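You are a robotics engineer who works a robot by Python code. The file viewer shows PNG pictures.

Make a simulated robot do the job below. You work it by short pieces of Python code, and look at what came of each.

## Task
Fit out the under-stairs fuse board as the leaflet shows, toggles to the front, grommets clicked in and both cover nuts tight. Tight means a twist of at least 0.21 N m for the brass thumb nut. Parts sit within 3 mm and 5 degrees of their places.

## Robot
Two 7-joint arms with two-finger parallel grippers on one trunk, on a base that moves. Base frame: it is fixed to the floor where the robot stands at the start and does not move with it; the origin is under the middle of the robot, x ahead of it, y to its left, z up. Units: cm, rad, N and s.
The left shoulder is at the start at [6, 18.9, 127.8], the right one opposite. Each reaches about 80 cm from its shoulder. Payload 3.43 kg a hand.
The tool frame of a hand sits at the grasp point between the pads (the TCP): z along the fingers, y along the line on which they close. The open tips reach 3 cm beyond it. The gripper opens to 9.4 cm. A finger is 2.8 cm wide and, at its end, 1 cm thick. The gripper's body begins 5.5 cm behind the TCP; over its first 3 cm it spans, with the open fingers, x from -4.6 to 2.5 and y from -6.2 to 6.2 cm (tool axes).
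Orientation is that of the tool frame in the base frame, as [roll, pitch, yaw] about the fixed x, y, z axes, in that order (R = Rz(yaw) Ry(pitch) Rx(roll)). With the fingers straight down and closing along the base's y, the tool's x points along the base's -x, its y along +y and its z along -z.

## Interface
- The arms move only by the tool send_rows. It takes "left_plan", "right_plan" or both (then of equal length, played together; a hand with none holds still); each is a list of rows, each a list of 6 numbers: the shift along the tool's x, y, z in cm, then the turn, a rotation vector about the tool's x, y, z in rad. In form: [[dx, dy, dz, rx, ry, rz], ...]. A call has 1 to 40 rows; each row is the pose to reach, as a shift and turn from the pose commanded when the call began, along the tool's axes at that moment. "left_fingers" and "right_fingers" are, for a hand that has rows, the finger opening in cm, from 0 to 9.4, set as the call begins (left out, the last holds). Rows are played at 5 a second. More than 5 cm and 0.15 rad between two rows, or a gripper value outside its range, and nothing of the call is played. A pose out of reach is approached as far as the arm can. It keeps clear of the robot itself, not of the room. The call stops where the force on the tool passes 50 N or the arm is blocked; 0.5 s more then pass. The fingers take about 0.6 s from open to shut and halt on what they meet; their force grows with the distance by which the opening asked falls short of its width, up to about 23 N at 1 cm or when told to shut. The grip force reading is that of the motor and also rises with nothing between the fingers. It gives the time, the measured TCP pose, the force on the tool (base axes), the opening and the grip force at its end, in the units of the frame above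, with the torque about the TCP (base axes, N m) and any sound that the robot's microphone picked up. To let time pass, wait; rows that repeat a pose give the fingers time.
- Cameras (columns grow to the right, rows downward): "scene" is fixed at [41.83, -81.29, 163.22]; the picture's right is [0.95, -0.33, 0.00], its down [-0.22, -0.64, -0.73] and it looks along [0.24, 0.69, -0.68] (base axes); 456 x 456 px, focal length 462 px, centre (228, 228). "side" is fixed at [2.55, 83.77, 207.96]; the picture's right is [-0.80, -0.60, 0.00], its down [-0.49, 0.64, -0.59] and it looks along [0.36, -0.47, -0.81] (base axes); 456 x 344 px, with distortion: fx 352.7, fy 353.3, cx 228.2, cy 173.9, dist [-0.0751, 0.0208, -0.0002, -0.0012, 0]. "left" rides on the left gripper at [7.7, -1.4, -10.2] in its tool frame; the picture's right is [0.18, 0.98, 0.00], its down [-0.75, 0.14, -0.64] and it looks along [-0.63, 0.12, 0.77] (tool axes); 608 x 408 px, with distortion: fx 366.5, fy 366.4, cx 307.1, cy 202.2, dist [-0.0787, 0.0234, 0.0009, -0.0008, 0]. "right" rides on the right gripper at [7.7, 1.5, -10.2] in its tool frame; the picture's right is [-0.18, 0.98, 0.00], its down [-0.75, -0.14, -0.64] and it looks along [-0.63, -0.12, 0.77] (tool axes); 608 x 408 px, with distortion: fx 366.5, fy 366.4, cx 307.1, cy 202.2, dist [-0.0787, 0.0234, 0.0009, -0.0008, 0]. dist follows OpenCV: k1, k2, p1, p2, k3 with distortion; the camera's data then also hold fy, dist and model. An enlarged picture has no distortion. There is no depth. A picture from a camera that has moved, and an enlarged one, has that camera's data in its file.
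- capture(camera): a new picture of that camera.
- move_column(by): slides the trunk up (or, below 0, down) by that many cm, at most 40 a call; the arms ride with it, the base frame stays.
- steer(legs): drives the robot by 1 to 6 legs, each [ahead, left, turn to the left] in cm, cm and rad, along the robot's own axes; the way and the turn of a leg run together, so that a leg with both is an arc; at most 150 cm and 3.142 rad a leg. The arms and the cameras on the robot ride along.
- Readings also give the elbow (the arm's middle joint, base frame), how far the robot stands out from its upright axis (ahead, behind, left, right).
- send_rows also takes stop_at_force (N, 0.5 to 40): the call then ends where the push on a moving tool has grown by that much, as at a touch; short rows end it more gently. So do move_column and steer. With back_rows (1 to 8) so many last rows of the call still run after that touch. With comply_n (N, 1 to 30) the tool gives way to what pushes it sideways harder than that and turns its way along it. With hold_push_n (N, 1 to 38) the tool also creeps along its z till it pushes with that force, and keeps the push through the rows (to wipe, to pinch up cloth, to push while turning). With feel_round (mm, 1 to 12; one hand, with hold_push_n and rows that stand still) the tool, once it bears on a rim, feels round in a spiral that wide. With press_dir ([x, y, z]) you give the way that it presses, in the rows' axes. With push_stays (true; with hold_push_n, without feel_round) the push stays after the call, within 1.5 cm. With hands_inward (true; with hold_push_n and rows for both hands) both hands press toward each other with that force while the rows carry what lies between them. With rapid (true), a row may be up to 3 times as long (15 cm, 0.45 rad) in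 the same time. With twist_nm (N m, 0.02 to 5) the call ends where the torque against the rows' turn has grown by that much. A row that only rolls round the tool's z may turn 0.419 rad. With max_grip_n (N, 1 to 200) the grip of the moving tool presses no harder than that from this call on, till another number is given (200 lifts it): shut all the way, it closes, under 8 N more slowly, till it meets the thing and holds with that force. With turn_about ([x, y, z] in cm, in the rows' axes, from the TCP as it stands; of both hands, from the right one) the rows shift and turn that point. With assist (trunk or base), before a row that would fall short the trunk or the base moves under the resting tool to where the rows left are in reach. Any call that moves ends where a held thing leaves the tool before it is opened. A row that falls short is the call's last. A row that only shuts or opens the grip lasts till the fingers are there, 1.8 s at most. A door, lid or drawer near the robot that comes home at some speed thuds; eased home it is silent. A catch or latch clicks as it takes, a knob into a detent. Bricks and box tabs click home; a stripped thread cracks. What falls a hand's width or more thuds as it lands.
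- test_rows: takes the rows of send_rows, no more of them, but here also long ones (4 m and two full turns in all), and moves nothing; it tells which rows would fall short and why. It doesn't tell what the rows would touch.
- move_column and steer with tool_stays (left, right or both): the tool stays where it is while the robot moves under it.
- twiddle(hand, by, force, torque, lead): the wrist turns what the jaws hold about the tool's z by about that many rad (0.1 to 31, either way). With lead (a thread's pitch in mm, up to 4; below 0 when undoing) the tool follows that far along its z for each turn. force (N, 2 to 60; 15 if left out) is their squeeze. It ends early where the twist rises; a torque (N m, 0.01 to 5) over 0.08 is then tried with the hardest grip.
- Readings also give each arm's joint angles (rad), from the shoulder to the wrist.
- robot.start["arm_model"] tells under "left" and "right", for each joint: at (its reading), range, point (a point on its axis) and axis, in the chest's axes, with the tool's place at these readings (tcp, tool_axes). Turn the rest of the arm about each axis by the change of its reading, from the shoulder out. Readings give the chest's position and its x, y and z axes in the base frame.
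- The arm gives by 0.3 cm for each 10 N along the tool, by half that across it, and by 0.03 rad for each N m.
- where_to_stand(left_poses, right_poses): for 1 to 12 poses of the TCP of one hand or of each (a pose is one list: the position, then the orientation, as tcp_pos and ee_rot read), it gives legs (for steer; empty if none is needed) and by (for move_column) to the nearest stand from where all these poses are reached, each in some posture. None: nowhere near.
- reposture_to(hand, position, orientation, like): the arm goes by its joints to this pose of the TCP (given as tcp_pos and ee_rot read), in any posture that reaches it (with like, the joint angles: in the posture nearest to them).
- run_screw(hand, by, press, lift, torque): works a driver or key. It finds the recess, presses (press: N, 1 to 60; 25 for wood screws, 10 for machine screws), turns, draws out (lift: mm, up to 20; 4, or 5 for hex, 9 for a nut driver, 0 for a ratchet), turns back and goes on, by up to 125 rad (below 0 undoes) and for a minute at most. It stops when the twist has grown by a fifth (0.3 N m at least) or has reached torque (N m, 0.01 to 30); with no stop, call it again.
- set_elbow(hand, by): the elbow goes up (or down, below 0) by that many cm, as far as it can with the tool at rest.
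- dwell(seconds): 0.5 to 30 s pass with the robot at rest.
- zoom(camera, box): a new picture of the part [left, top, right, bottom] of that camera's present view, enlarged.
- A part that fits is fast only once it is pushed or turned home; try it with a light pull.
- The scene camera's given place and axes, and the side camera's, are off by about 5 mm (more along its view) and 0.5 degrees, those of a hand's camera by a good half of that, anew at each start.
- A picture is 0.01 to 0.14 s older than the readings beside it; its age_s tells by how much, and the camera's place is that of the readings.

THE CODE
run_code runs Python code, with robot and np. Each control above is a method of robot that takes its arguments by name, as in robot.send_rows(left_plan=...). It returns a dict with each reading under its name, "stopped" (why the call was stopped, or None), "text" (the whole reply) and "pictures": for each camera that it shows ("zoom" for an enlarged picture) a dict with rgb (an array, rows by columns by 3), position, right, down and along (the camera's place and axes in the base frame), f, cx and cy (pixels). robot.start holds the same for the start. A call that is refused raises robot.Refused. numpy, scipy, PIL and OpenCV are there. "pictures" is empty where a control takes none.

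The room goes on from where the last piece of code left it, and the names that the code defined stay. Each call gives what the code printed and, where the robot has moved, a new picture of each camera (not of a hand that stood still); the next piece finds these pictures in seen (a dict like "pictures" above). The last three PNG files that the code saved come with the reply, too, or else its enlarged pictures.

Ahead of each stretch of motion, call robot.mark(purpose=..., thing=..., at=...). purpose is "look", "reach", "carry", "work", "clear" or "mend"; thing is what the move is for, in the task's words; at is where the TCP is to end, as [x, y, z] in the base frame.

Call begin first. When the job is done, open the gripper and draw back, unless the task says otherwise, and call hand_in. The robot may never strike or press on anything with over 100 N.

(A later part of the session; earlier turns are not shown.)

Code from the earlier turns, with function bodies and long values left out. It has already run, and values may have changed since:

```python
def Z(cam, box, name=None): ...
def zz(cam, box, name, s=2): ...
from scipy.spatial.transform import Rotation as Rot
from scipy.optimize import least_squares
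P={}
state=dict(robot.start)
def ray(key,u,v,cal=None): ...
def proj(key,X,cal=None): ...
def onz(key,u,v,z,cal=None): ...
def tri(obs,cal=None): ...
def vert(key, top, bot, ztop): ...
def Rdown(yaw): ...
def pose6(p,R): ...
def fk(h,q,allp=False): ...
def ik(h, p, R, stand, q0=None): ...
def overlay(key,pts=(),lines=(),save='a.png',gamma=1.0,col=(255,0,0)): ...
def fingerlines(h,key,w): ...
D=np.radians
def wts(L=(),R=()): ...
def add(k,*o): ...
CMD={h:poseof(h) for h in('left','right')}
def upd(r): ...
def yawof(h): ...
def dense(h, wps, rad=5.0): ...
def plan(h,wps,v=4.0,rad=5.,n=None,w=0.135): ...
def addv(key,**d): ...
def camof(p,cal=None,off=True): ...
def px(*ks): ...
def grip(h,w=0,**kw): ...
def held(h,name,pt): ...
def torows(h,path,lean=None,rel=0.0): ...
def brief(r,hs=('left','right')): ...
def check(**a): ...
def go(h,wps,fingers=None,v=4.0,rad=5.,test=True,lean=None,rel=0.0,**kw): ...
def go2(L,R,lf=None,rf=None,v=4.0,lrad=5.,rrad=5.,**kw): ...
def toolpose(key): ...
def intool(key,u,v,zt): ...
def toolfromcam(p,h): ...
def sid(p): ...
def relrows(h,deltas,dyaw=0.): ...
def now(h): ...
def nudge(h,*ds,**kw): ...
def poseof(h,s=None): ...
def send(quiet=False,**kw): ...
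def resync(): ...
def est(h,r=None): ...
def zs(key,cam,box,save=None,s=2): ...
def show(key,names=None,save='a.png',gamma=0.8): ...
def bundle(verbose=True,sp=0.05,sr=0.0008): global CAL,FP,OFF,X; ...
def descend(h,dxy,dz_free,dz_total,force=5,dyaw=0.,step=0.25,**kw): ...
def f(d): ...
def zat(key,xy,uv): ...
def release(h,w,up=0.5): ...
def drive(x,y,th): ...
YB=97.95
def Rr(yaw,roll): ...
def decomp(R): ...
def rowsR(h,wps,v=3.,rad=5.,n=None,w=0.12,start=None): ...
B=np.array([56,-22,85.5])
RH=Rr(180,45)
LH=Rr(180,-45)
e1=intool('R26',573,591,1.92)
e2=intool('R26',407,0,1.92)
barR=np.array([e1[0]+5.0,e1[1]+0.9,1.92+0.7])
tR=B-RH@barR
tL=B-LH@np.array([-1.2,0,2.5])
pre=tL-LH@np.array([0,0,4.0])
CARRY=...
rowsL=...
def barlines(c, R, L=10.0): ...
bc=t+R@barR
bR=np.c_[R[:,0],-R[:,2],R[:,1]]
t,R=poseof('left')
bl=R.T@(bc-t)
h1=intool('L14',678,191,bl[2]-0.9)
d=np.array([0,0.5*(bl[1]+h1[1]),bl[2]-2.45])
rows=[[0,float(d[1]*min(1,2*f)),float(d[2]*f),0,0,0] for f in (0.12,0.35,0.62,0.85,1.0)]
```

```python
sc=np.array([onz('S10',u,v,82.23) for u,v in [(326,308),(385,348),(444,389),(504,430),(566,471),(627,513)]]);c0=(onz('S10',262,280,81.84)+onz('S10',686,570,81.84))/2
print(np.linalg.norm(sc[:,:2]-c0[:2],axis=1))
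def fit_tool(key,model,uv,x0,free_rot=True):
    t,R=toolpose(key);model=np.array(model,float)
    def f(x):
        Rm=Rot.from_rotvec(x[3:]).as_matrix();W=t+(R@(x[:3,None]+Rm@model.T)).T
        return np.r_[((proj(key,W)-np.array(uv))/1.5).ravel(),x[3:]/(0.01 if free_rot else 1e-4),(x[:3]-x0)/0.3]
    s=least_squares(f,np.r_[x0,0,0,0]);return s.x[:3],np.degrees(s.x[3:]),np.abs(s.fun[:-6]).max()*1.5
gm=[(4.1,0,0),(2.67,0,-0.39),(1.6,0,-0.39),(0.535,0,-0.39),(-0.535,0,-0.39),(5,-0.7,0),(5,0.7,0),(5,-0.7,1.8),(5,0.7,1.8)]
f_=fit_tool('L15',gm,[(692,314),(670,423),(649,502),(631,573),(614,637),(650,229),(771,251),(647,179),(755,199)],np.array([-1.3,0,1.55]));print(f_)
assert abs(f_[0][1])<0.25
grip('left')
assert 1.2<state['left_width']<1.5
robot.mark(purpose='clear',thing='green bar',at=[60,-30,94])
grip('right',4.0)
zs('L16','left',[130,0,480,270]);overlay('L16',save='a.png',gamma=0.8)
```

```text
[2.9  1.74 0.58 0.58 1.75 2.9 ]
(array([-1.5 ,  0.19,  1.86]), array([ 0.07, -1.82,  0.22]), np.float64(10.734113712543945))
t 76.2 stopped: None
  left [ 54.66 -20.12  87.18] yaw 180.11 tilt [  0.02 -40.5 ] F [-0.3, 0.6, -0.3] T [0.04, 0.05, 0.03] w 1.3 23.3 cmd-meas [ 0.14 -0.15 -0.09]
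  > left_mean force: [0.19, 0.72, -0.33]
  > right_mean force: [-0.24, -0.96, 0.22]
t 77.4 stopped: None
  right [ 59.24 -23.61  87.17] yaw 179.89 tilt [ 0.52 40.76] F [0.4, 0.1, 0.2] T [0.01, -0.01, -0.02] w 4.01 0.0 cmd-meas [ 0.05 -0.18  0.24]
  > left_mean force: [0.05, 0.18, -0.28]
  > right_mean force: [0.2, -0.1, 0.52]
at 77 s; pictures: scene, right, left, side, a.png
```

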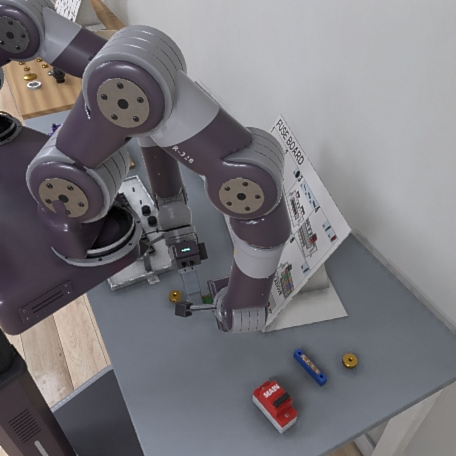

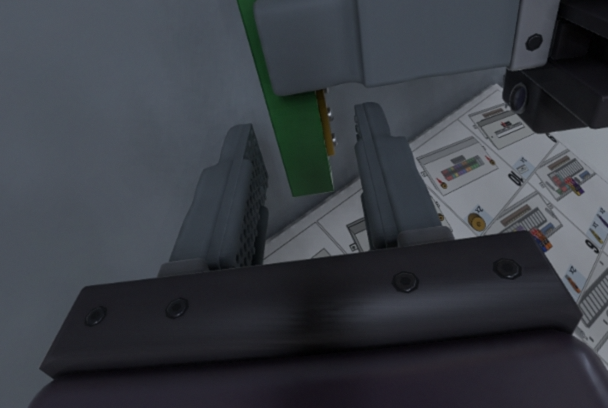

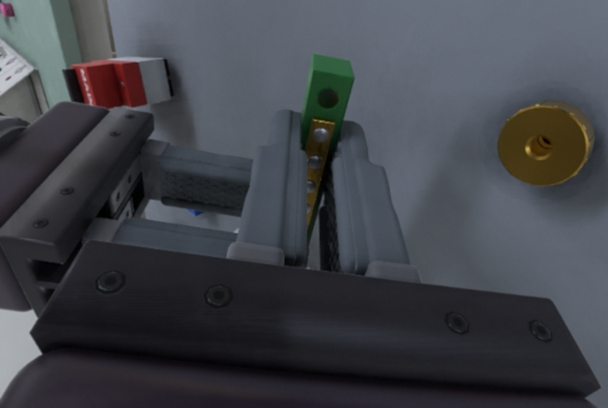

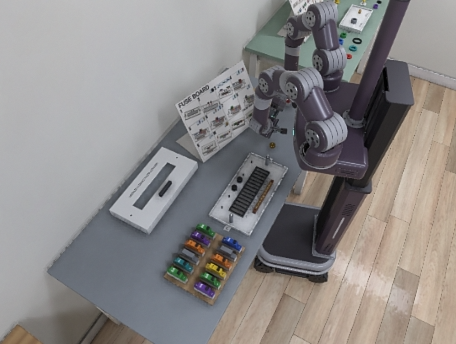

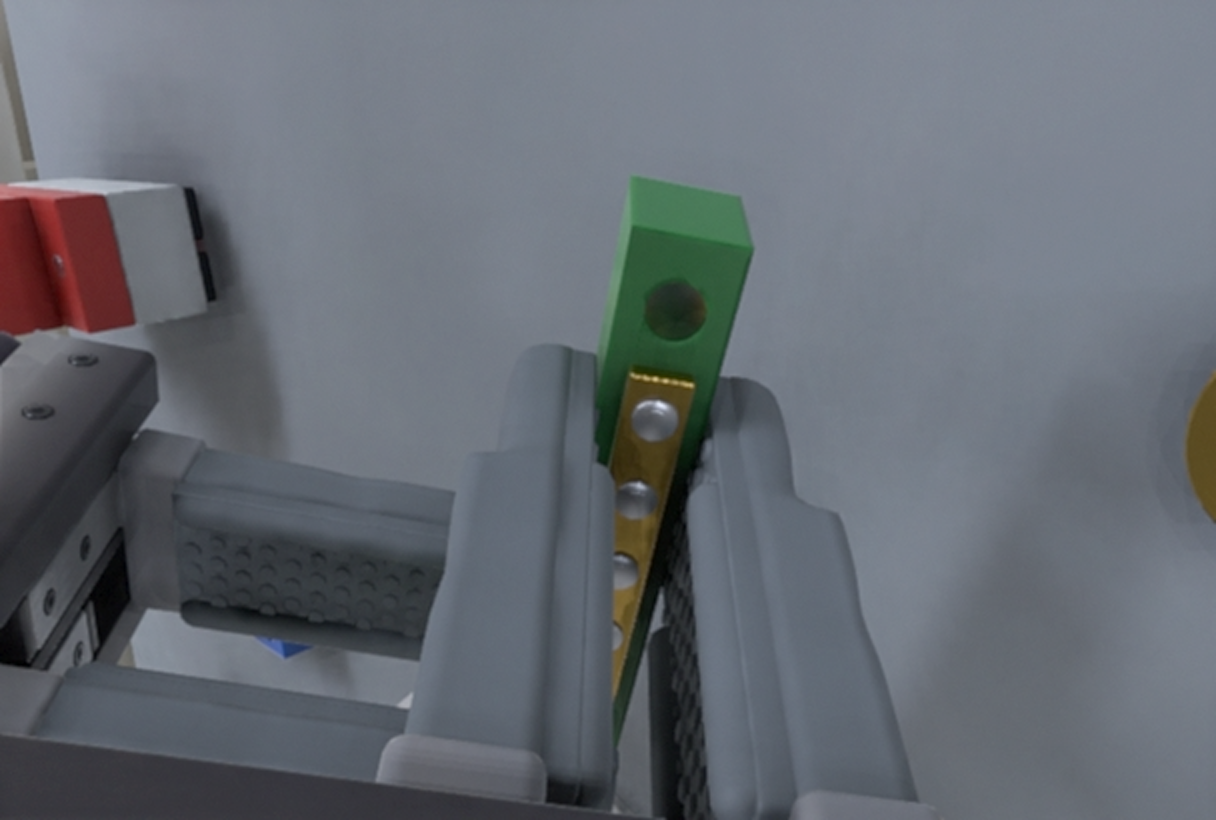

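```python
gm=[(4.1,0,0),(2.9,0,-0.39),(1.74,0,-0.39),(5,-0.7,0),(5,0.7,0),(5,-0.7,1.8),(5,0.7,1.8)]
fg=fit_tool('L16',gm,[(676,310),(654,420),(635,500),(632,225),(754,248),(631,176),(740,197)],np.array([-1.3,0,1.55]));print(fg)
pg=(X['pinB1']+X['pinB2'])/2
tg=pg-Rdown(D(YB+180))@np.array([fg[0][0],fg[0][1],0]);print(tg)
cb=(X['blue+']+X['blue-'])/2;dv=X['blue+']-X['blue-'];ybl=np.degrees(np.arctan2(dv[1],dv[0]))+180;print(cb,ybl)
rowsL,pathL=rowsR('left',[(56,-17,88,235,-12),(55.3,-11,88,270,0),(tg[0],tg[1],87.8,YB+180,0),(tg[0],tg[1],86.8,YB+180,0)],v=2.2,rad=[3,3,1],w=0.11)
rowsL=[[0.]*6]*5+rowsL
t=CMD['right'][0]
rows,path=rowsR('right',[(t[0],t[1]-6,t[2]+6,180,45),(65,-40.5,95,235,12),(cb[0],cb[1],93,ybl,0),(cb[0],cb[1],88.5,ybl,0)],n=len(rowsL),rad=[2,4,3],v=2.2)
print(len(rows));check(left_plan=rowsL,right_plan=rows)
robot.mark(purpose='carry',thing='green bar',at=[tg[0],tg[1],84.0])
r=send(left_plan=rowsL,right_plan=rows)
zs('L17','left',[100,0,520,280]);show('L17',save='a.png')
zs('S22','scene',[120,195,196,271],'b.png');zs('D13','side',[215,140,291,197],'c.png')
```

```text
(array([-1.45, -0.02,  1.71]), array([-0.09, -0.99, -0.13]), np.float64(2.756157838252477))
[53.4   1.47 81.75]
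[ 72.27 -40.68  81.82] 286.3376877031129
30
t 83.9 stopped: None
  left [53.35  1.59 86.95] yaw 277.89 tilt [-0.03 -0.15] F [-1.1, -0.1, -1.2] T [0.03, 0.01, 0.02] w 1.3 23.2 cmd-meas [ 0.04 -0.12 -0.15]
  right [ 72.22 -40.49  88.39] yaw 286.12 tilt [0.32 0.  ] F [0.5, -0.4, -0.3] T [0.0, -0.03, 0.02] w 4.01 0.0 cmd-meas [ 0.05 -0.19  0.11]
L17 {'pinF-': (1208, 618), 'pinB2': (562, 607), 'pinB1': (653, 199), 'frB-': (813, 312), 'frF-': (1191, 384), 'ring-': (539, 705)}
at 84 s; pictures: scene, right, left, side, a.png, b.png, c.png
```

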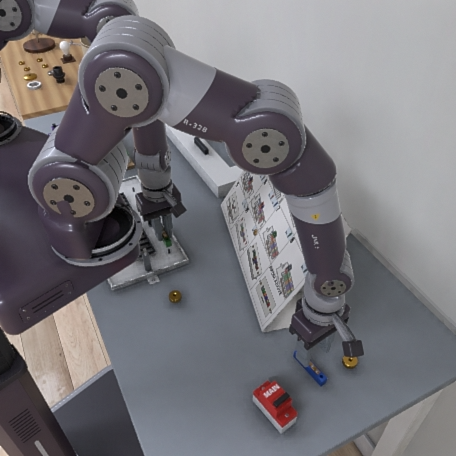

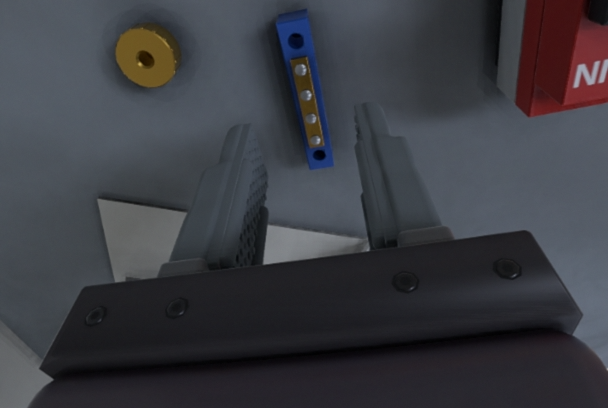

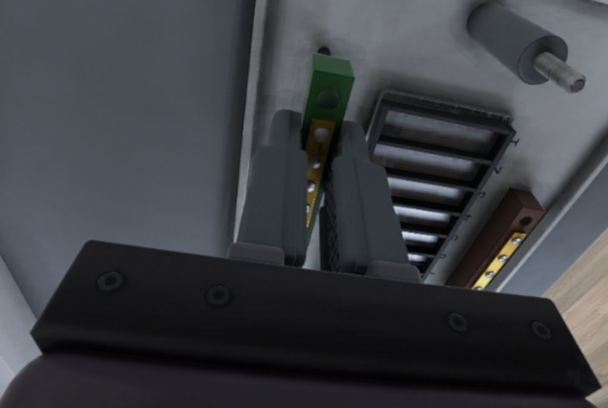

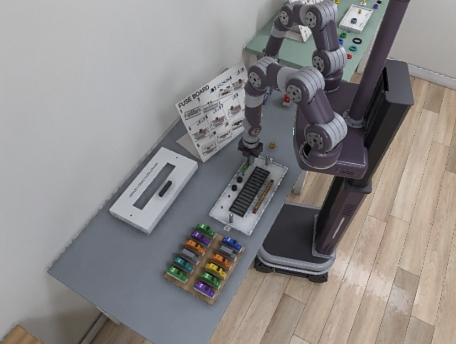

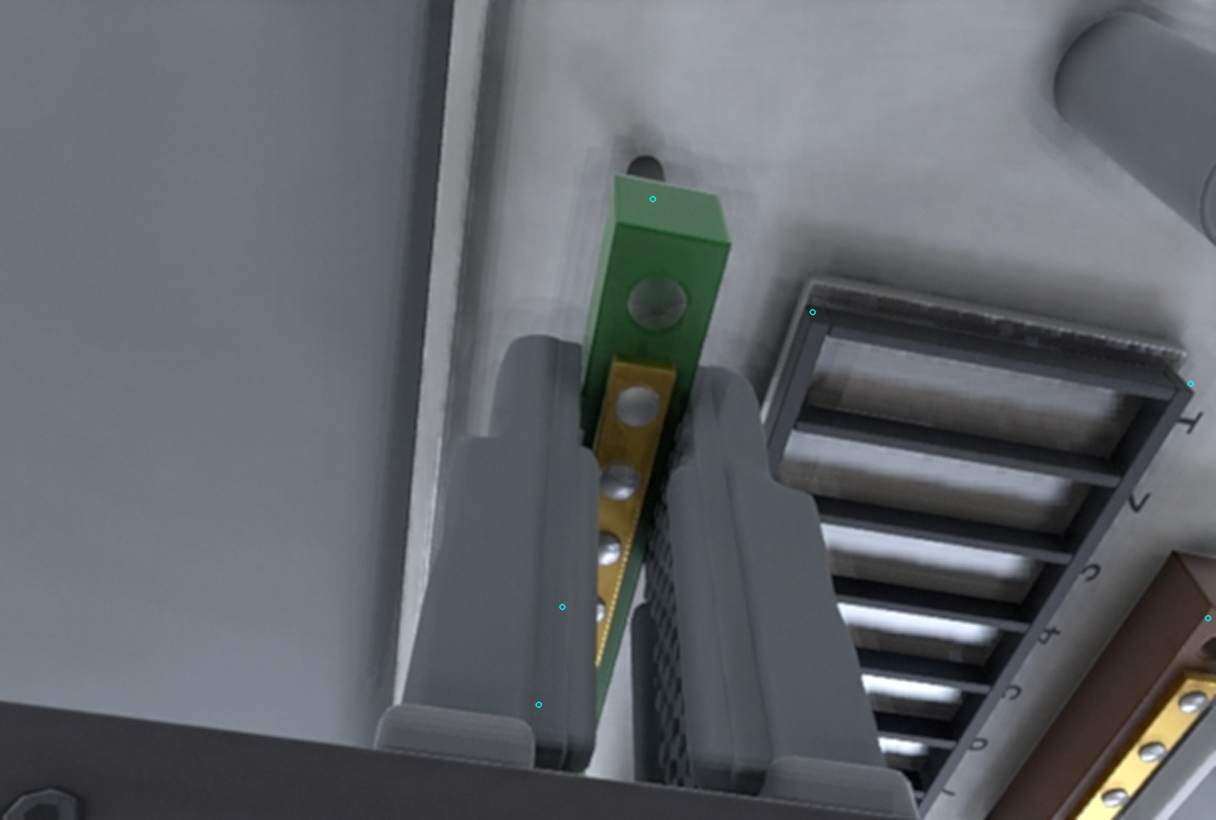

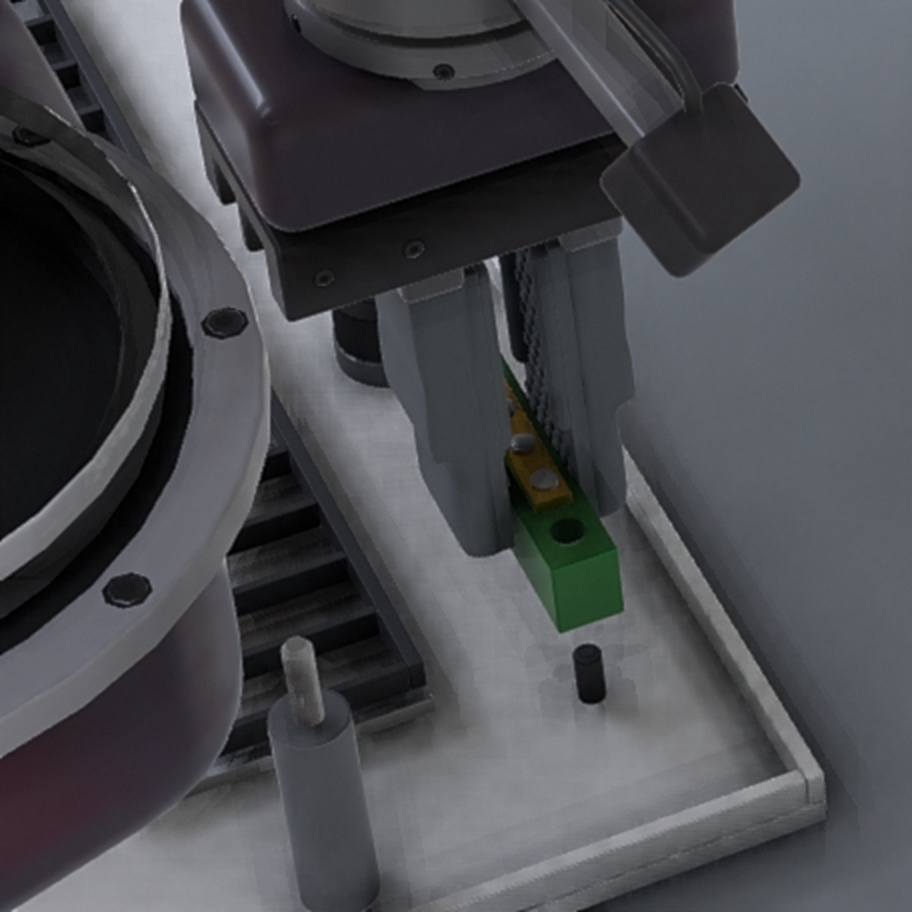

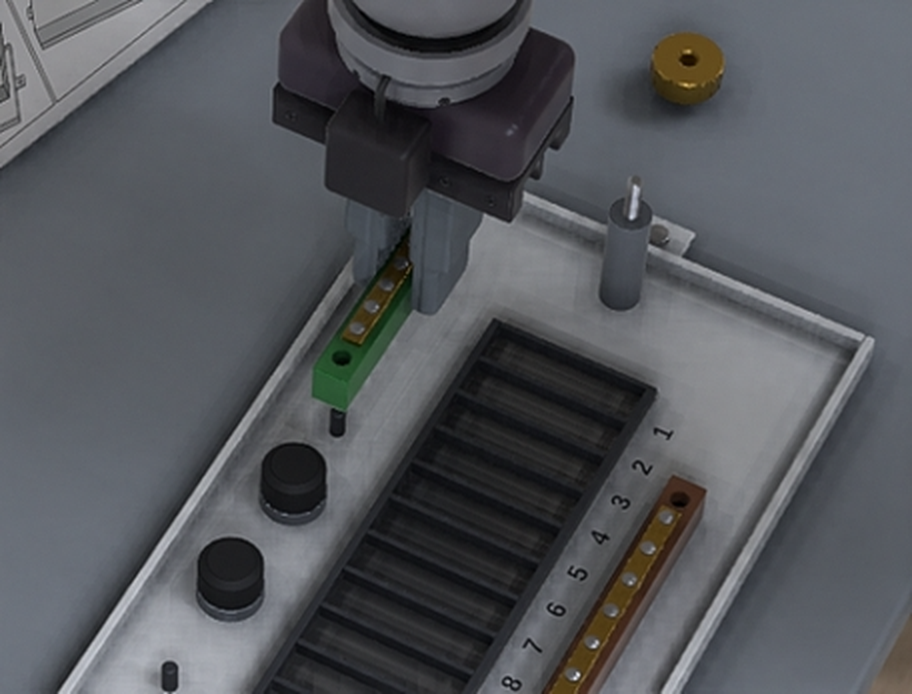

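```python
def fit_world(obs,c0,R0,sp=0.3,sr=0.02,shift={}):
    def f(x):
        Rm=Rot.from_rotvec(x[3:]).as_matrix()@R0
        return np.r_[np.concatenate([(proj(k,x[:3]+Rm@np.array(m,float))+shift.get(k,0)-uv)/1.3 for k,m,uv in obs]),x[3:]/sr,(x[:3]-c0)/sp]
    s=least_squares(f,np.r_[c0,0,0,0]);return s.x[:3],Rot.from_rotvec(s.x[3:]).as_matrix()@R0,np.abs(s.fun[:-6]).max()*1.3
t,R=poseof('left')
print(np.array([588,653])-proj('S22',X['pinB1']),np.array([338,413])-proj('D13',X['pinB2']),np.array([170,668])-proj('D13',X['pinB3']))
obs=[('S22',(4.1,0,0),(567,530)),('S22',(5,0.7,0),(551,567)),('S22',(5,-0.7,0),(617,548)),('S22',(5,0.7,1.8),(559,631)),('S22',(5,-0.7,1.8),(623,611)),('S22',(2.9,0,-0.39),(544,481)),
('D13',(-4.1,0,0),(341,358)),('D13',(-5,-0.7,0),(313,365)),('D13',(-5,0.7,0),(346,376)),('D13',(-2.9,0,-0.39),(357,328))]
c,Rb,e=fit_world(obs,t+R@fg[0],R,shift={'S22':np.array([588,653])-proj('S22',X['pinB1']),'D13':np.array([170,668])-proj('D13',X['pinB3'])})
print(c,t+R@fg[0],e,np.degrees(Rot.from_matrix(Rb@Rdown(D(YB+180)).T).as_rotvec()))
print('to pins',X['pinB1']-(c+Rb@[4.1,0,1.8]),X['pinB2']-(c+Rb@[-4.1,0,1.8]))
print('hand cam',X['pinB1']-onz('L17',645,173,80.58),X['frB-']-onz('L17',812,315,X['frB-'][2]),X['frF-']-onz('L17',1194,392,X['frB-'][2]),P['L17']['tool'][0]-t)
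```

```text
[0.79 0.05] [ 1.04 -0.79] [ 1.19 -1.89]
[53.16  2.94 85.28] [53.17  3.02 85.24] 4.352368409147914 [ 0.36  0.73 -0.4 ]
to pins [ 0.1  -0.05 -1.7 ] [ 0.05 -0.06 -1.76]
hand cam [-0.08 -0.02  1.17] [ 0.01 -0.05  0.  ] [ 0.16 -0.11 -0.01] [ 0.09 -0.01  0.1 ]
at 84 s; pictures: none, as the robot has not moved
```

```python
robot.mark(purpose='work',thing='green bar',at=[53.4,1.5,84.05])
r=descend('left',(0.03,-0.05),1.3,3.4,force=6,step=0.3,dyaw=0.15)
zs('S23','scene',[120,195,196,271],'b.png');zs('D14','side',[215,140,291,197],'c.png')
```

```text
t 86.3 stopped: stopped in row 10 (left hand): the force on the tool changed by as much as was asked; the commanded pose now lies on the row's line, as far along as the tool got
  left [53.46  1.49 84.2 ] yaw 278.09 tilt [-0.01 -0.14] F [-0.9, -0.5, -0.2] T [0.0, -0.04, -0.01] w 1.3 23.3 cmd-meas [0. 0. 0.]
  > stopped in row 10 (left hand): the force on the tool changed by as much as was asked; the commanded pose now lies on the row's line, as far along as the tool got
at 86 s; pictures: scene, left, side, b.png, c.png
```

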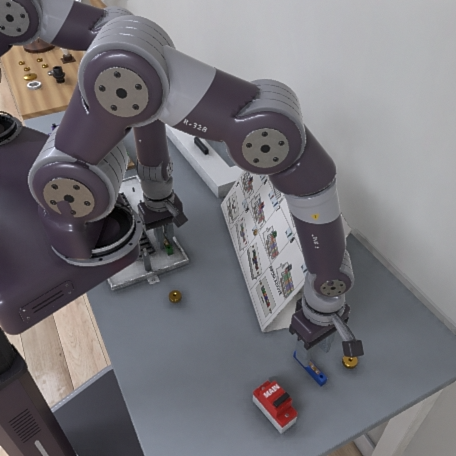

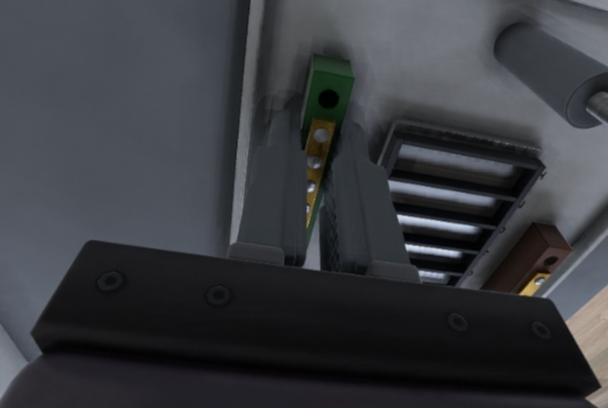

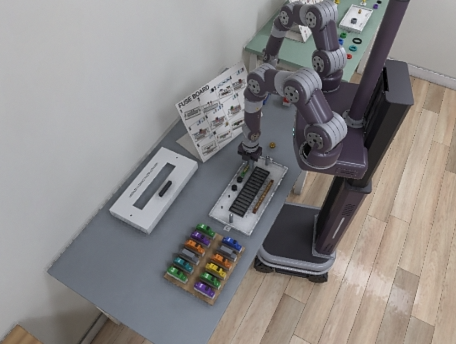

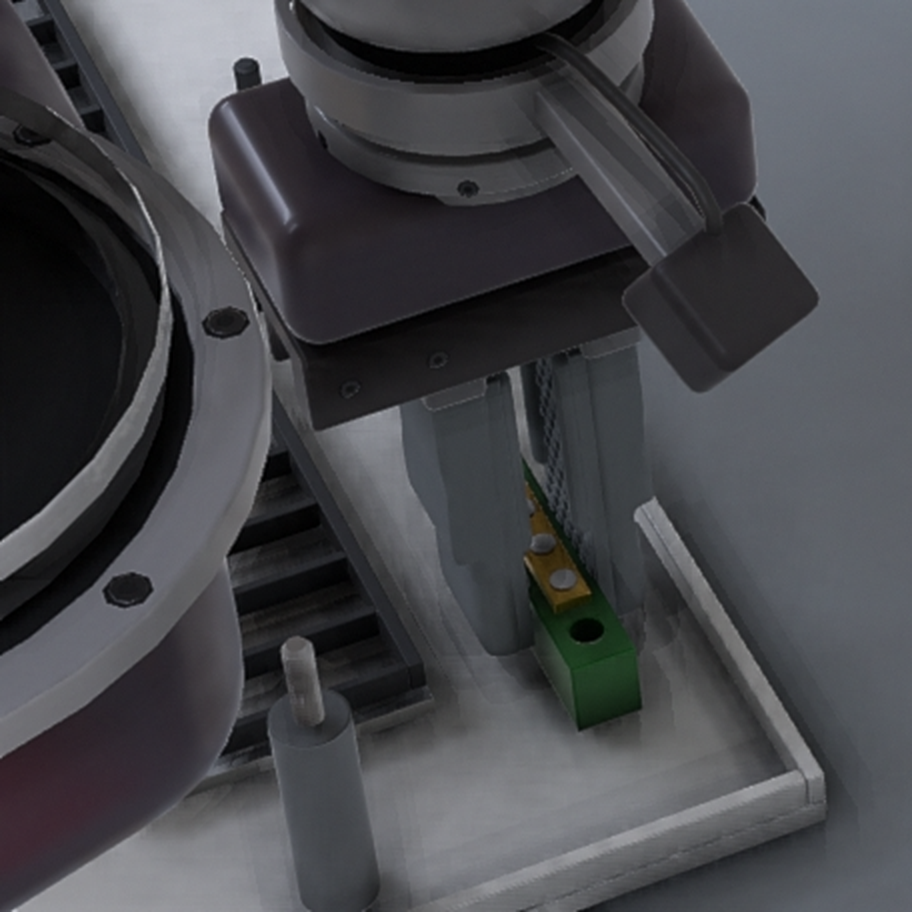

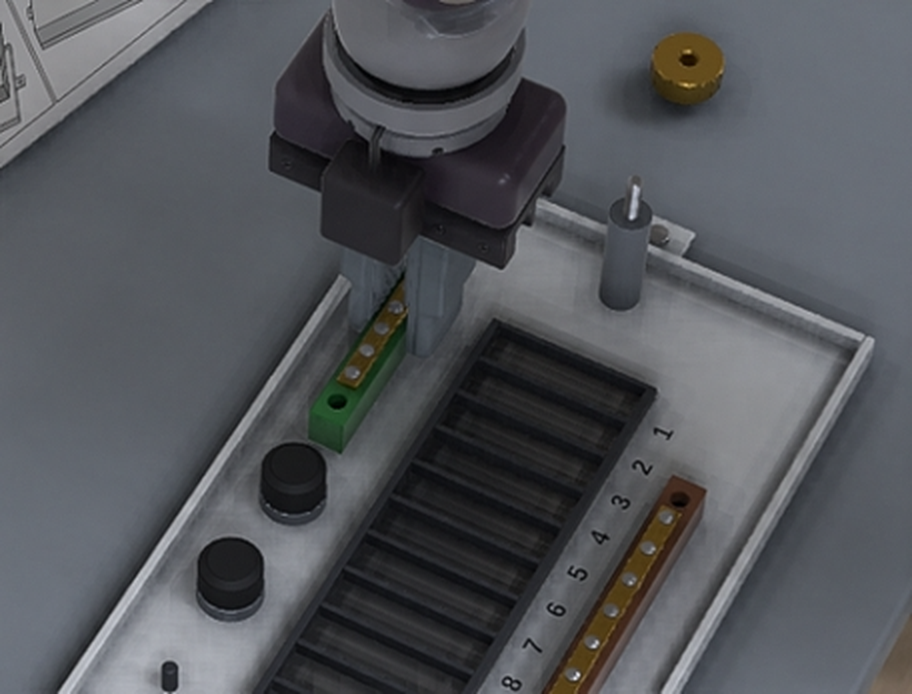

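```python
nudge('left',(0,0,-0.2),(0,0,-0.4))
robot.mark(purpose='clear',thing='green bar',at=[30,44.5,99])
release('left',2.3,up=0.4)
zs('R28','right',[130,0,480,236]);show('R28',save='a.png')
zs('S24','scene',[120,195,196,271],'b.png')
```

```text
t 86.9 stopped: None
  left [53.39  1.56 84.12] yaw 277.96 tilt [ 0.18 -0.37] F [0.4, 0.5, 11.2] T [-0.23, -0.03, 0.03] w 1.3 22.8 cmd-meas [ 0.07 -0.07 -0.32]
t 87.7 stopped: None
  left [53.38  1.46 84.06] yaw 277.92 tilt [0.34 0.12] F [-0.2, 0.0, 0.0] T [0.01, 0.04, 0.05] w 2.31 0.1 cmd-meas [0.08 0.03 0.14]
R28 {'blue+': (650, 545), 'blue-': (569, 154), 'nB': (49, 212)}
at 88 s; pictures: scene, left, side, a.png, b.png
```

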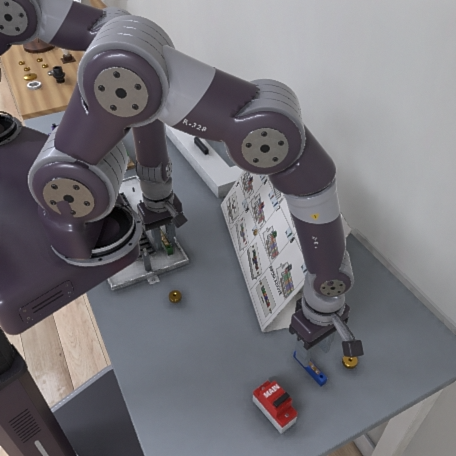

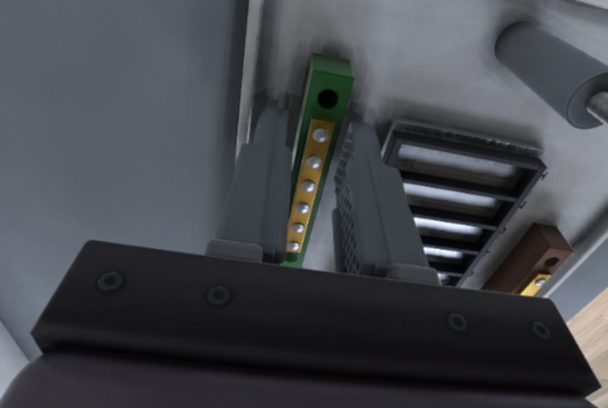

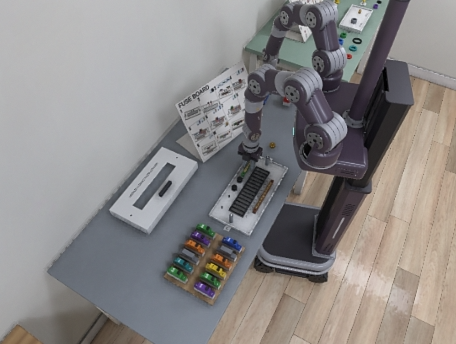

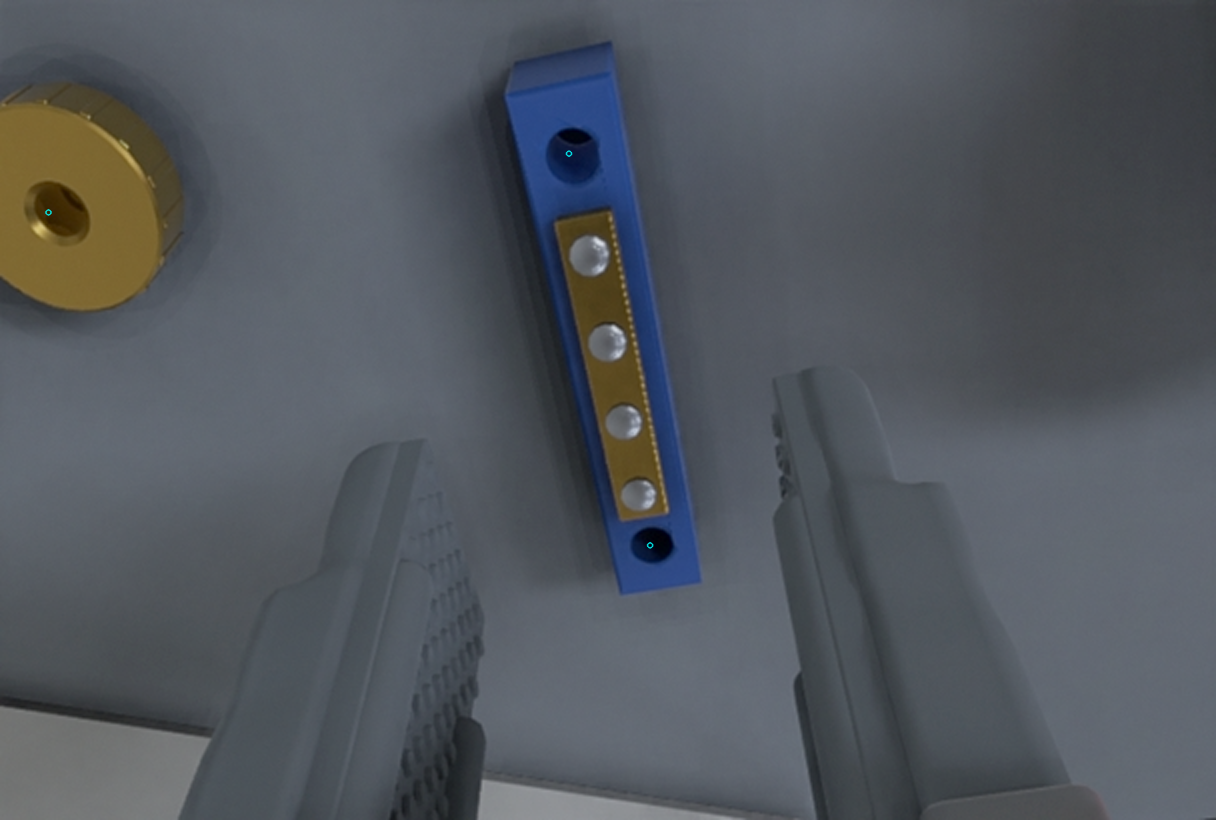

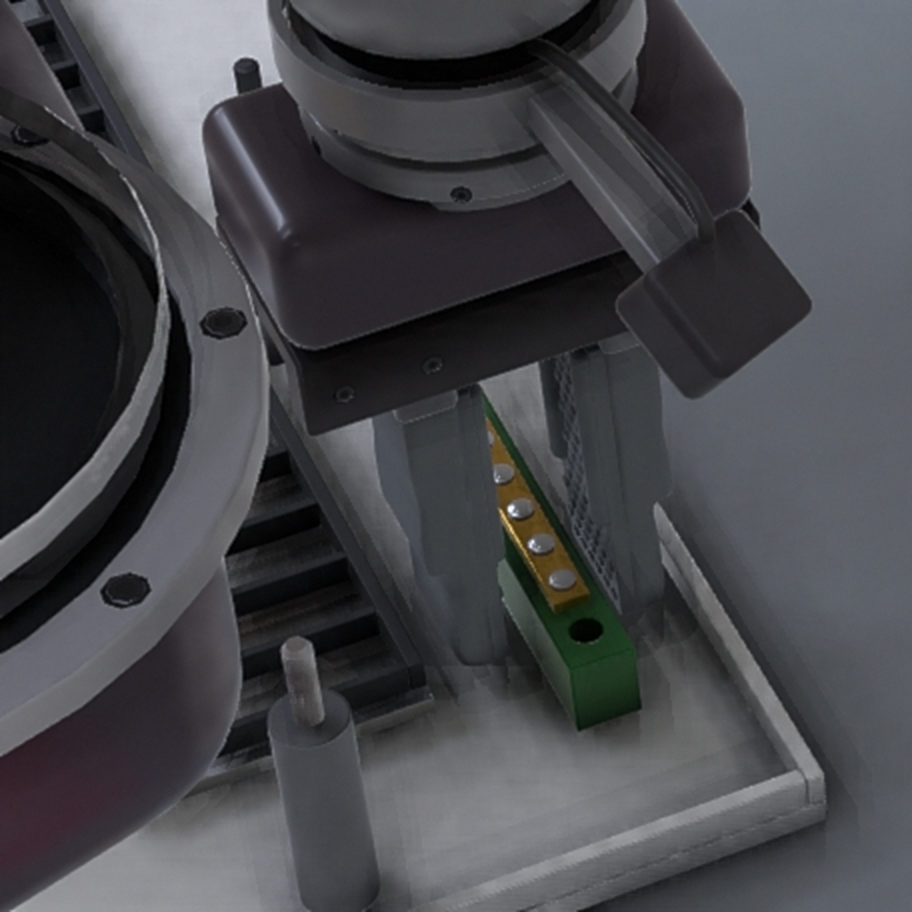

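```python
addv('R28',blue_m=(573,155),blue_p=(652,545),nB=(57,213))
def send(quiet=False,**kw):
    r=upd(robot.send_rows(**kw)); hs=[h for h in('left','right') if h+'_plan' in kw]
    for h in hs:
        est(h,r)
        p,R=CMD[h]; rows=np.array(kw[h+'_plan']); last=rows[-1];pm,Rm=poseof(h)
        if r['stopped'] or any(k in kw for k in('hold_push_n','comply_n')):
            CMD[h]=(pm.copy(), R@Rot.from_rotvec(last[3:]).as_matrix() if (np.abs(rows[:,3:]).max()<0.04 and 'comply_n' not in kw) else Rm)
        else:
            pn=p+R@last[:3]
            if np.linalg.norm(state[h+'_contact_force'])<2 and np.abs(rows[:,:3]).max()>1: pn=pn+0.35*(pm-pn)
            CMD[h]=(pn,R@Rot.from_rotvec(last[3:]).as_matrix())
    if not quiet: brief(r,hs)
    return r
CMD['right']=(CMD['right'][0]-[0.04,-0.15,0.13],CMD['right'][1])
sol=bundle(0,sp=0.08);cb=(X['blue+']+X['blue-'])/2;t,R=toolpose('R28');print(cb,t,CMD['right'][0])
tl=CMD['left'][0]
rowsL,_=rowsR('left',[(tl[0],tl[1],95,277.9,0),(47,22,99,200,0),(30,44.5,99,123.4,0)],v=4,rad=[6,12],w=0.135)
d=np.array([cb[0],cb[1],83.45])-t;pc=CMD['right'][0]
rows,_=rowsR('right',[(pc[0]+d[0],pc[1]+d[1],pc[2]+d[2]*0.5,ybl,0),(pc[0]+d[0],pc[1]+d[1],pc[2]+d[2],ybl,0)],n=10,rad=1.5)
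rows=[[0.]*6]*(len(rowsL)-10)+rows;print(len(rows))
check(left_plan=rowsL,right_plan=rows)
robot.mark(purpose='reach',thing='blue bar',at=[cb[0],cb[1],83.45])
send(left_plan=rowsL,right_plan=rows)
zs('R29','right',[130,0,480,270]);overlay('R29',save='a.png',gamma=0.8)
grip('right')
zs('R30','right',[130,0,480,270]);overlay('R30',save='b.png',gamma=0.8)
```

```text
[ 72.26 -40.68  81.81] [ 72.21 -40.54  88.46] [ 72.23 -40.53  88.37]
25
t 93.5 stopped: None
  left [29.74 44.35 98.76] yaw 123.39 tilt [ 0.27 -0.01] F [0.1, 0.8, -0.6] T [0.0, 0.0, 0.01] w 2.31 0.0 cmd-meas [0.17 0.1  0.16]
  right [ 72.36 -40.6   83.62] yaw 285.98 tilt [ 0.35 -0.11] F [-1.1, -0.4, 0.3] T [0.02, -0.01, -0.07] w 4.01 0.1 cmd-meas [-0.05 -0.05 -0.17]
t 94.7 stopped: None
  right [ 72.33 -40.64  83.65] yaw 286.05 tilt [ 0.33 -0.12] F [-0.1, 0.6, 0.7] T [-0.04, 0.04, 0.0] w 1.29 23.5 cmd-meas [-0.02 -0.   -0.2 ]
  > left_mean force: [-0.06, 0.35, -0.12]
  > right_mean force: [-0.05, 0.02, 0.06]
at 95 s; pictures: scene, right, left, side, a.png, b.png
```

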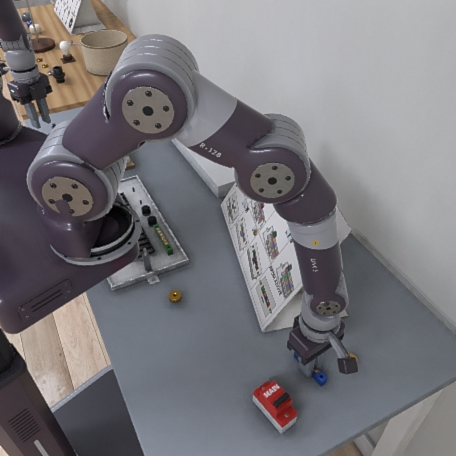

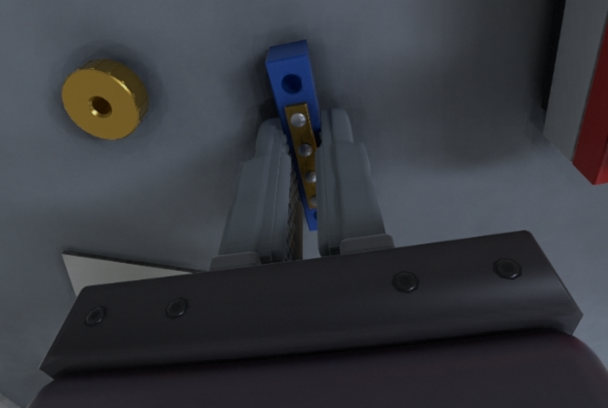

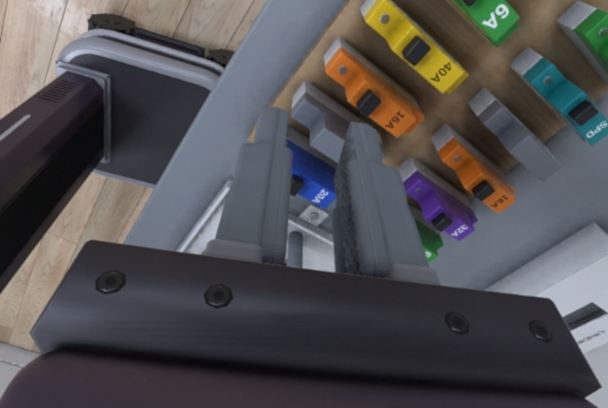

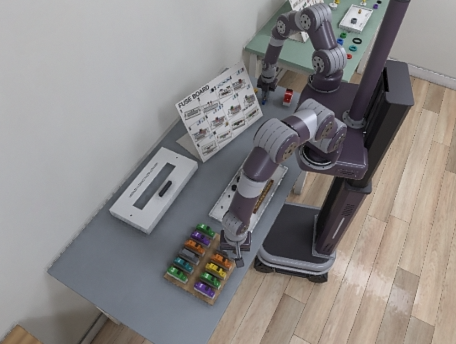

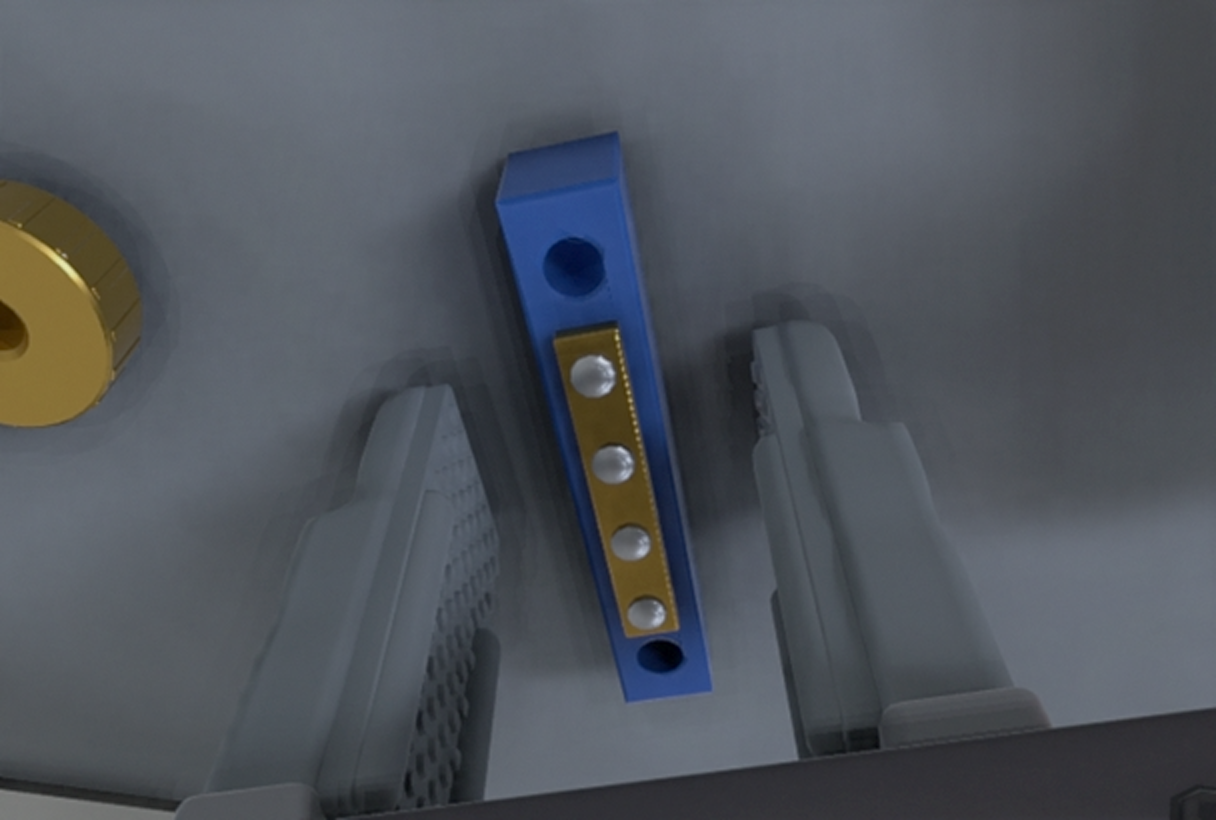

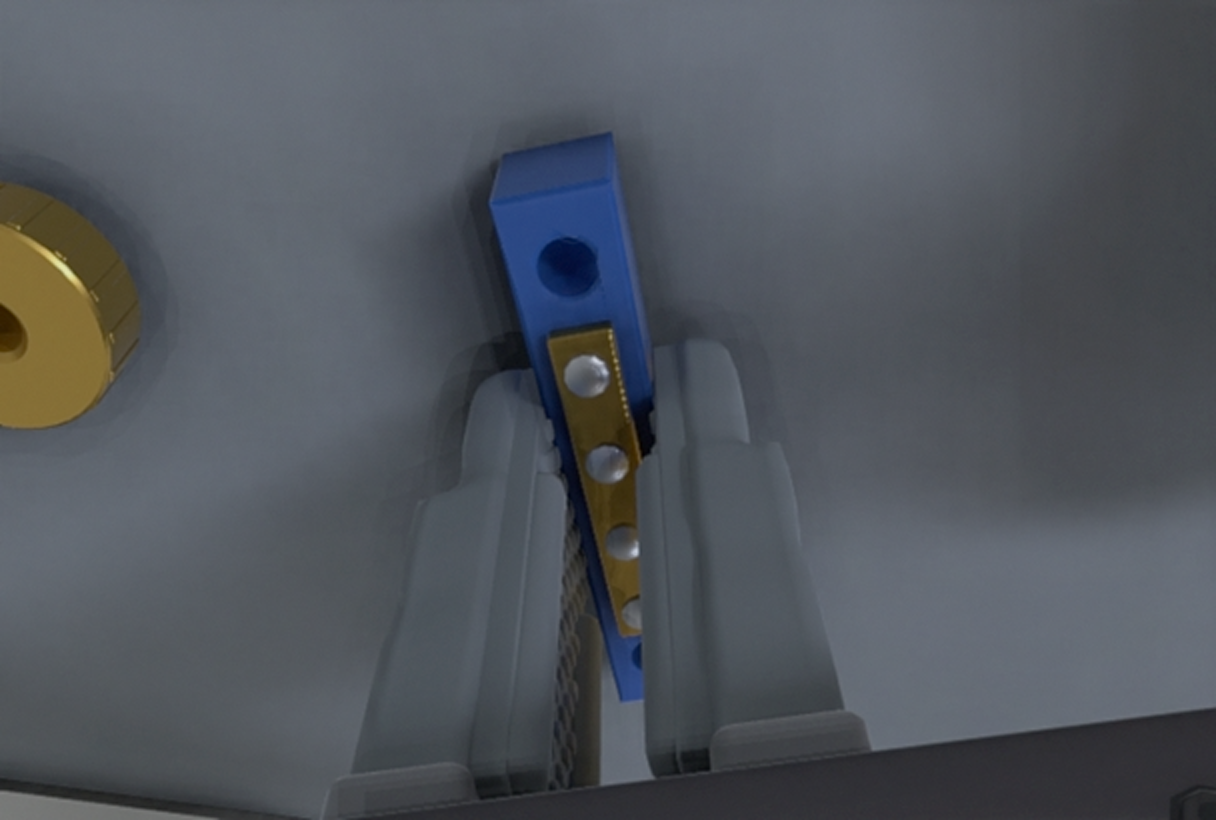

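```python
def send(quiet=False,**kw):
    r=upd(robot.send_rows(**kw)); hs=[h for h in('left','right') if h+'_plan' in kw]
    for h in hs:
        est(h,r)
        p,R=CMD[h]; rows=np.array(kw[h+'_plan']); last=rows[-1];pm,Rm=poseof(h)
        if r['stopped'] or any(k in kw for k in('hold_push_n','comply_n')):
            CMD[h]=(pm.copy(), R@Rot.from_rotvec(last[3:]).as_matrix() if (np.abs(rows[:,3:]).max()<0.04 and 'comply_n' not in kw) else Rm)
        else:
            pn=p+R@last[:3];Rn=R@Rot.from_rotvec(last[3:]).as_matrix()
            if np.linalg.norm(state[h+'_contact_force'])<2 and np.abs(rows[:,:3]).max()>1:
                pn=pn+0.35*(pm-pn);Rn=Rot.from_rotvec(0.25*Rot.from_matrix(Rm@Rn.T).as_rotvec()).as_matrix()@Rn
            CMD[h]=(pn,Rn)
    if not quiet: brief(r,hs)
    return r
def goR(h,wps,fingers=None,v=3.,rad=5.,w=0.125,**kw):
    rows,_=rowsR(h,[tuple(x)+((0,) if len(x)==4 else ()) for x in wps],v=v,rad=rad,w=w);a={h+'_plan':rows};check(**a)
    if fingers is not None:a[h+'_fingers']=fingers
    return send(**a,**kw)
CMD['right']=(CMD['right'][0]+[0,0,0.08],Rot.from_rotvec(0.7*Rot.from_matrix(poseof('right')[1]@CMD['right'][1].T).as_rotvec()).as_matrix()@CMD['right'][1])
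fb=fit_tool('R29',[(3.1,0,0),(-3.1,0,0),(4,-0.7,0),(4,0.7,0),(-4,-0.7,0),(-4,0.7,0)],[(575,266),(661,656),(496,203),(619,177),(626,702),(712,690)],np.array([0,0,1.75]));print(fb)
pb=(X['pinB3']+X['pinB4'])/2;tb=pb-Rdown(D(YB+180))@np.array([fb[0][0],0,0]);print(tb)
robot.mark(purpose='carry',thing='blue bar',at=[tb[0],tb[1],84.15])
t=CMD['right'][0]
goR('right',[(t[0],t[1],87.7,286),(63.5,-35.5,87.8,284),(57.5,-20,87.8,281),(56,5,87.8,278),(tb[0],tb[1],87.8,YB+180),(tb[0],tb[1],86.9,YB+180)],v=2.6,rad=[2,5,8,8,1])
zs('R31','right',[100,0,520,280]);show('R31',save='a.png')
zs('S25','scene',[100,150,176,226],'b.png');zs('D15','side',[200,165,276,222],'c.png')
```

```text
(array([0.06, 0.09, 1.72]), array([ 0.09, -0.01, -0.13]), np.float64(1.1944760894814408))
[50.4  22.78 81.75]
TEST: right hand would fall short: row 23, 24, 25, 26, 27, 28, 29, 30, 31, 32 (row 23: the arm can't take that pose from this posture; short by 1.8 cm and 0.017 rad; another posture of the arm reaches the last pose; with assist the robot looks for a place from which the rows are in reach)
Traceback (most recent call last):
  File "code62", line 25, in <module>
    goR('right',[(t[0],t[1],87.7,286),(63.5,-35.5,87.8,284),(57.5,-20,87.8,281),(56,5,87.8,278),(tb[0],tb[1],87.8,YB+180),(tb[0],tb[1],86.9,YB+180)],v=2.6,rad=[2,5,8,8,1])
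    ~~~^^^^^^^^^^^^^^^^^^^^^^^^^^^^^^^^^^^^^^^^^^^^^^^^^^^^^^^^^^^^^^^^^^^^^^^^^^^^^^^^^^^^^^^^^^^^^^^^^^^^^^^^^^^^^^^^^^^^^^^^^^^^^^^^^^^^^^^^^^^^^^^^^^^^^^^^^^^^^^^^^^^^
  File "code62", line 17, in goR
    rows,_=rowsR(h,[tuple(x)+((0,) if len(x)==4 else ()) for x in wps],v=v,rad=rad,w=w);a={h+'_plan':rows};check(**a)
                                                                                                           ~~~~~^^^^^
  File "code23", line 31, in check
    if 'every row is in reach' not in t['text']: print('TEST:',t['text']); raise RuntimeError('rows fall short')
                                                                           ^^^^^^^^^^^^^^^^^^^^^^^^^^^^^^^^^^^^^
RuntimeError: rows fall short
at 95 s; pictures: scene, side
```

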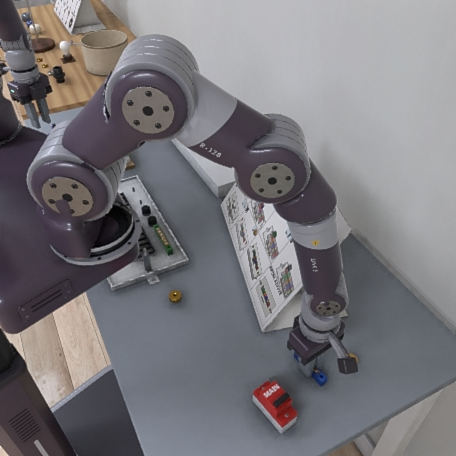

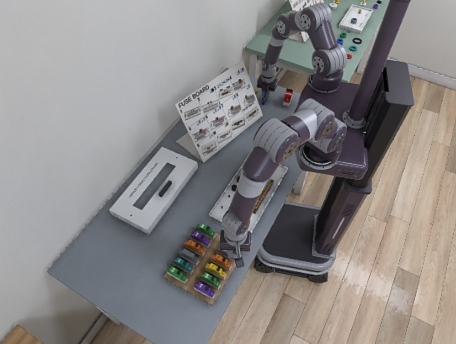

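```python
print(state['right_joint angles'],CMD['right'][1])
def tst(h,wps,**k):
    rows,path=rowsR(h,[tuple(x)+((0,) if len(x)==4 else ()) for x in wps],**k);t=robot.test_rows(**{h+'_plan':rows})['text'];print(len(rows),t[:160]);return rows,path
for mid in ([(63.5,-35.5,87.8,284),(57.5,-20,87.8,281),(56,5,87.8,278)],[(65,-35,87.8,284),(62,-20,87.8,281),(58,5,87.8,278)],[(65,-35,87.8,286),(62,-20,87.8,290),(58,5,87.8,290)],[(65,-35,87.8,280),(62,-20,87.8,270),(58,5,87.8,270)]):
    for v in (2.6,3.4):
        rows,path=tst('right',[(t[0],t[1],87.7,286)]+mid+[(tb[0],tb[1],87.8,YB+180),(tb[0],tb[1],86.9,YB+180)],v=v,rad=[2,5,8,8,1])
```

```text
[0.808, 0.773, 1.18, 0.929, 0.003, 0.255, -2.22] [[ 0.28 -0.96  0.  ]
 [-0.96 -0.28 -0.  ]
 [ 0.   -0.   -1.  ]]
32 right hand would fall short: row 23, 24, 25, 26, 27, 28, 29, 30, 31, 32 (row 23: the arm can't take that pose from this posture; short by 1.8 cm and 0.017 rad; 
25 every row is in reach
31 every row is in reach
25 every row is in reach
31 every row is in reach
25 every row is in reach
31 every row is in reach
25 every row is in reach
at 95 s; pictures: scene, side
```

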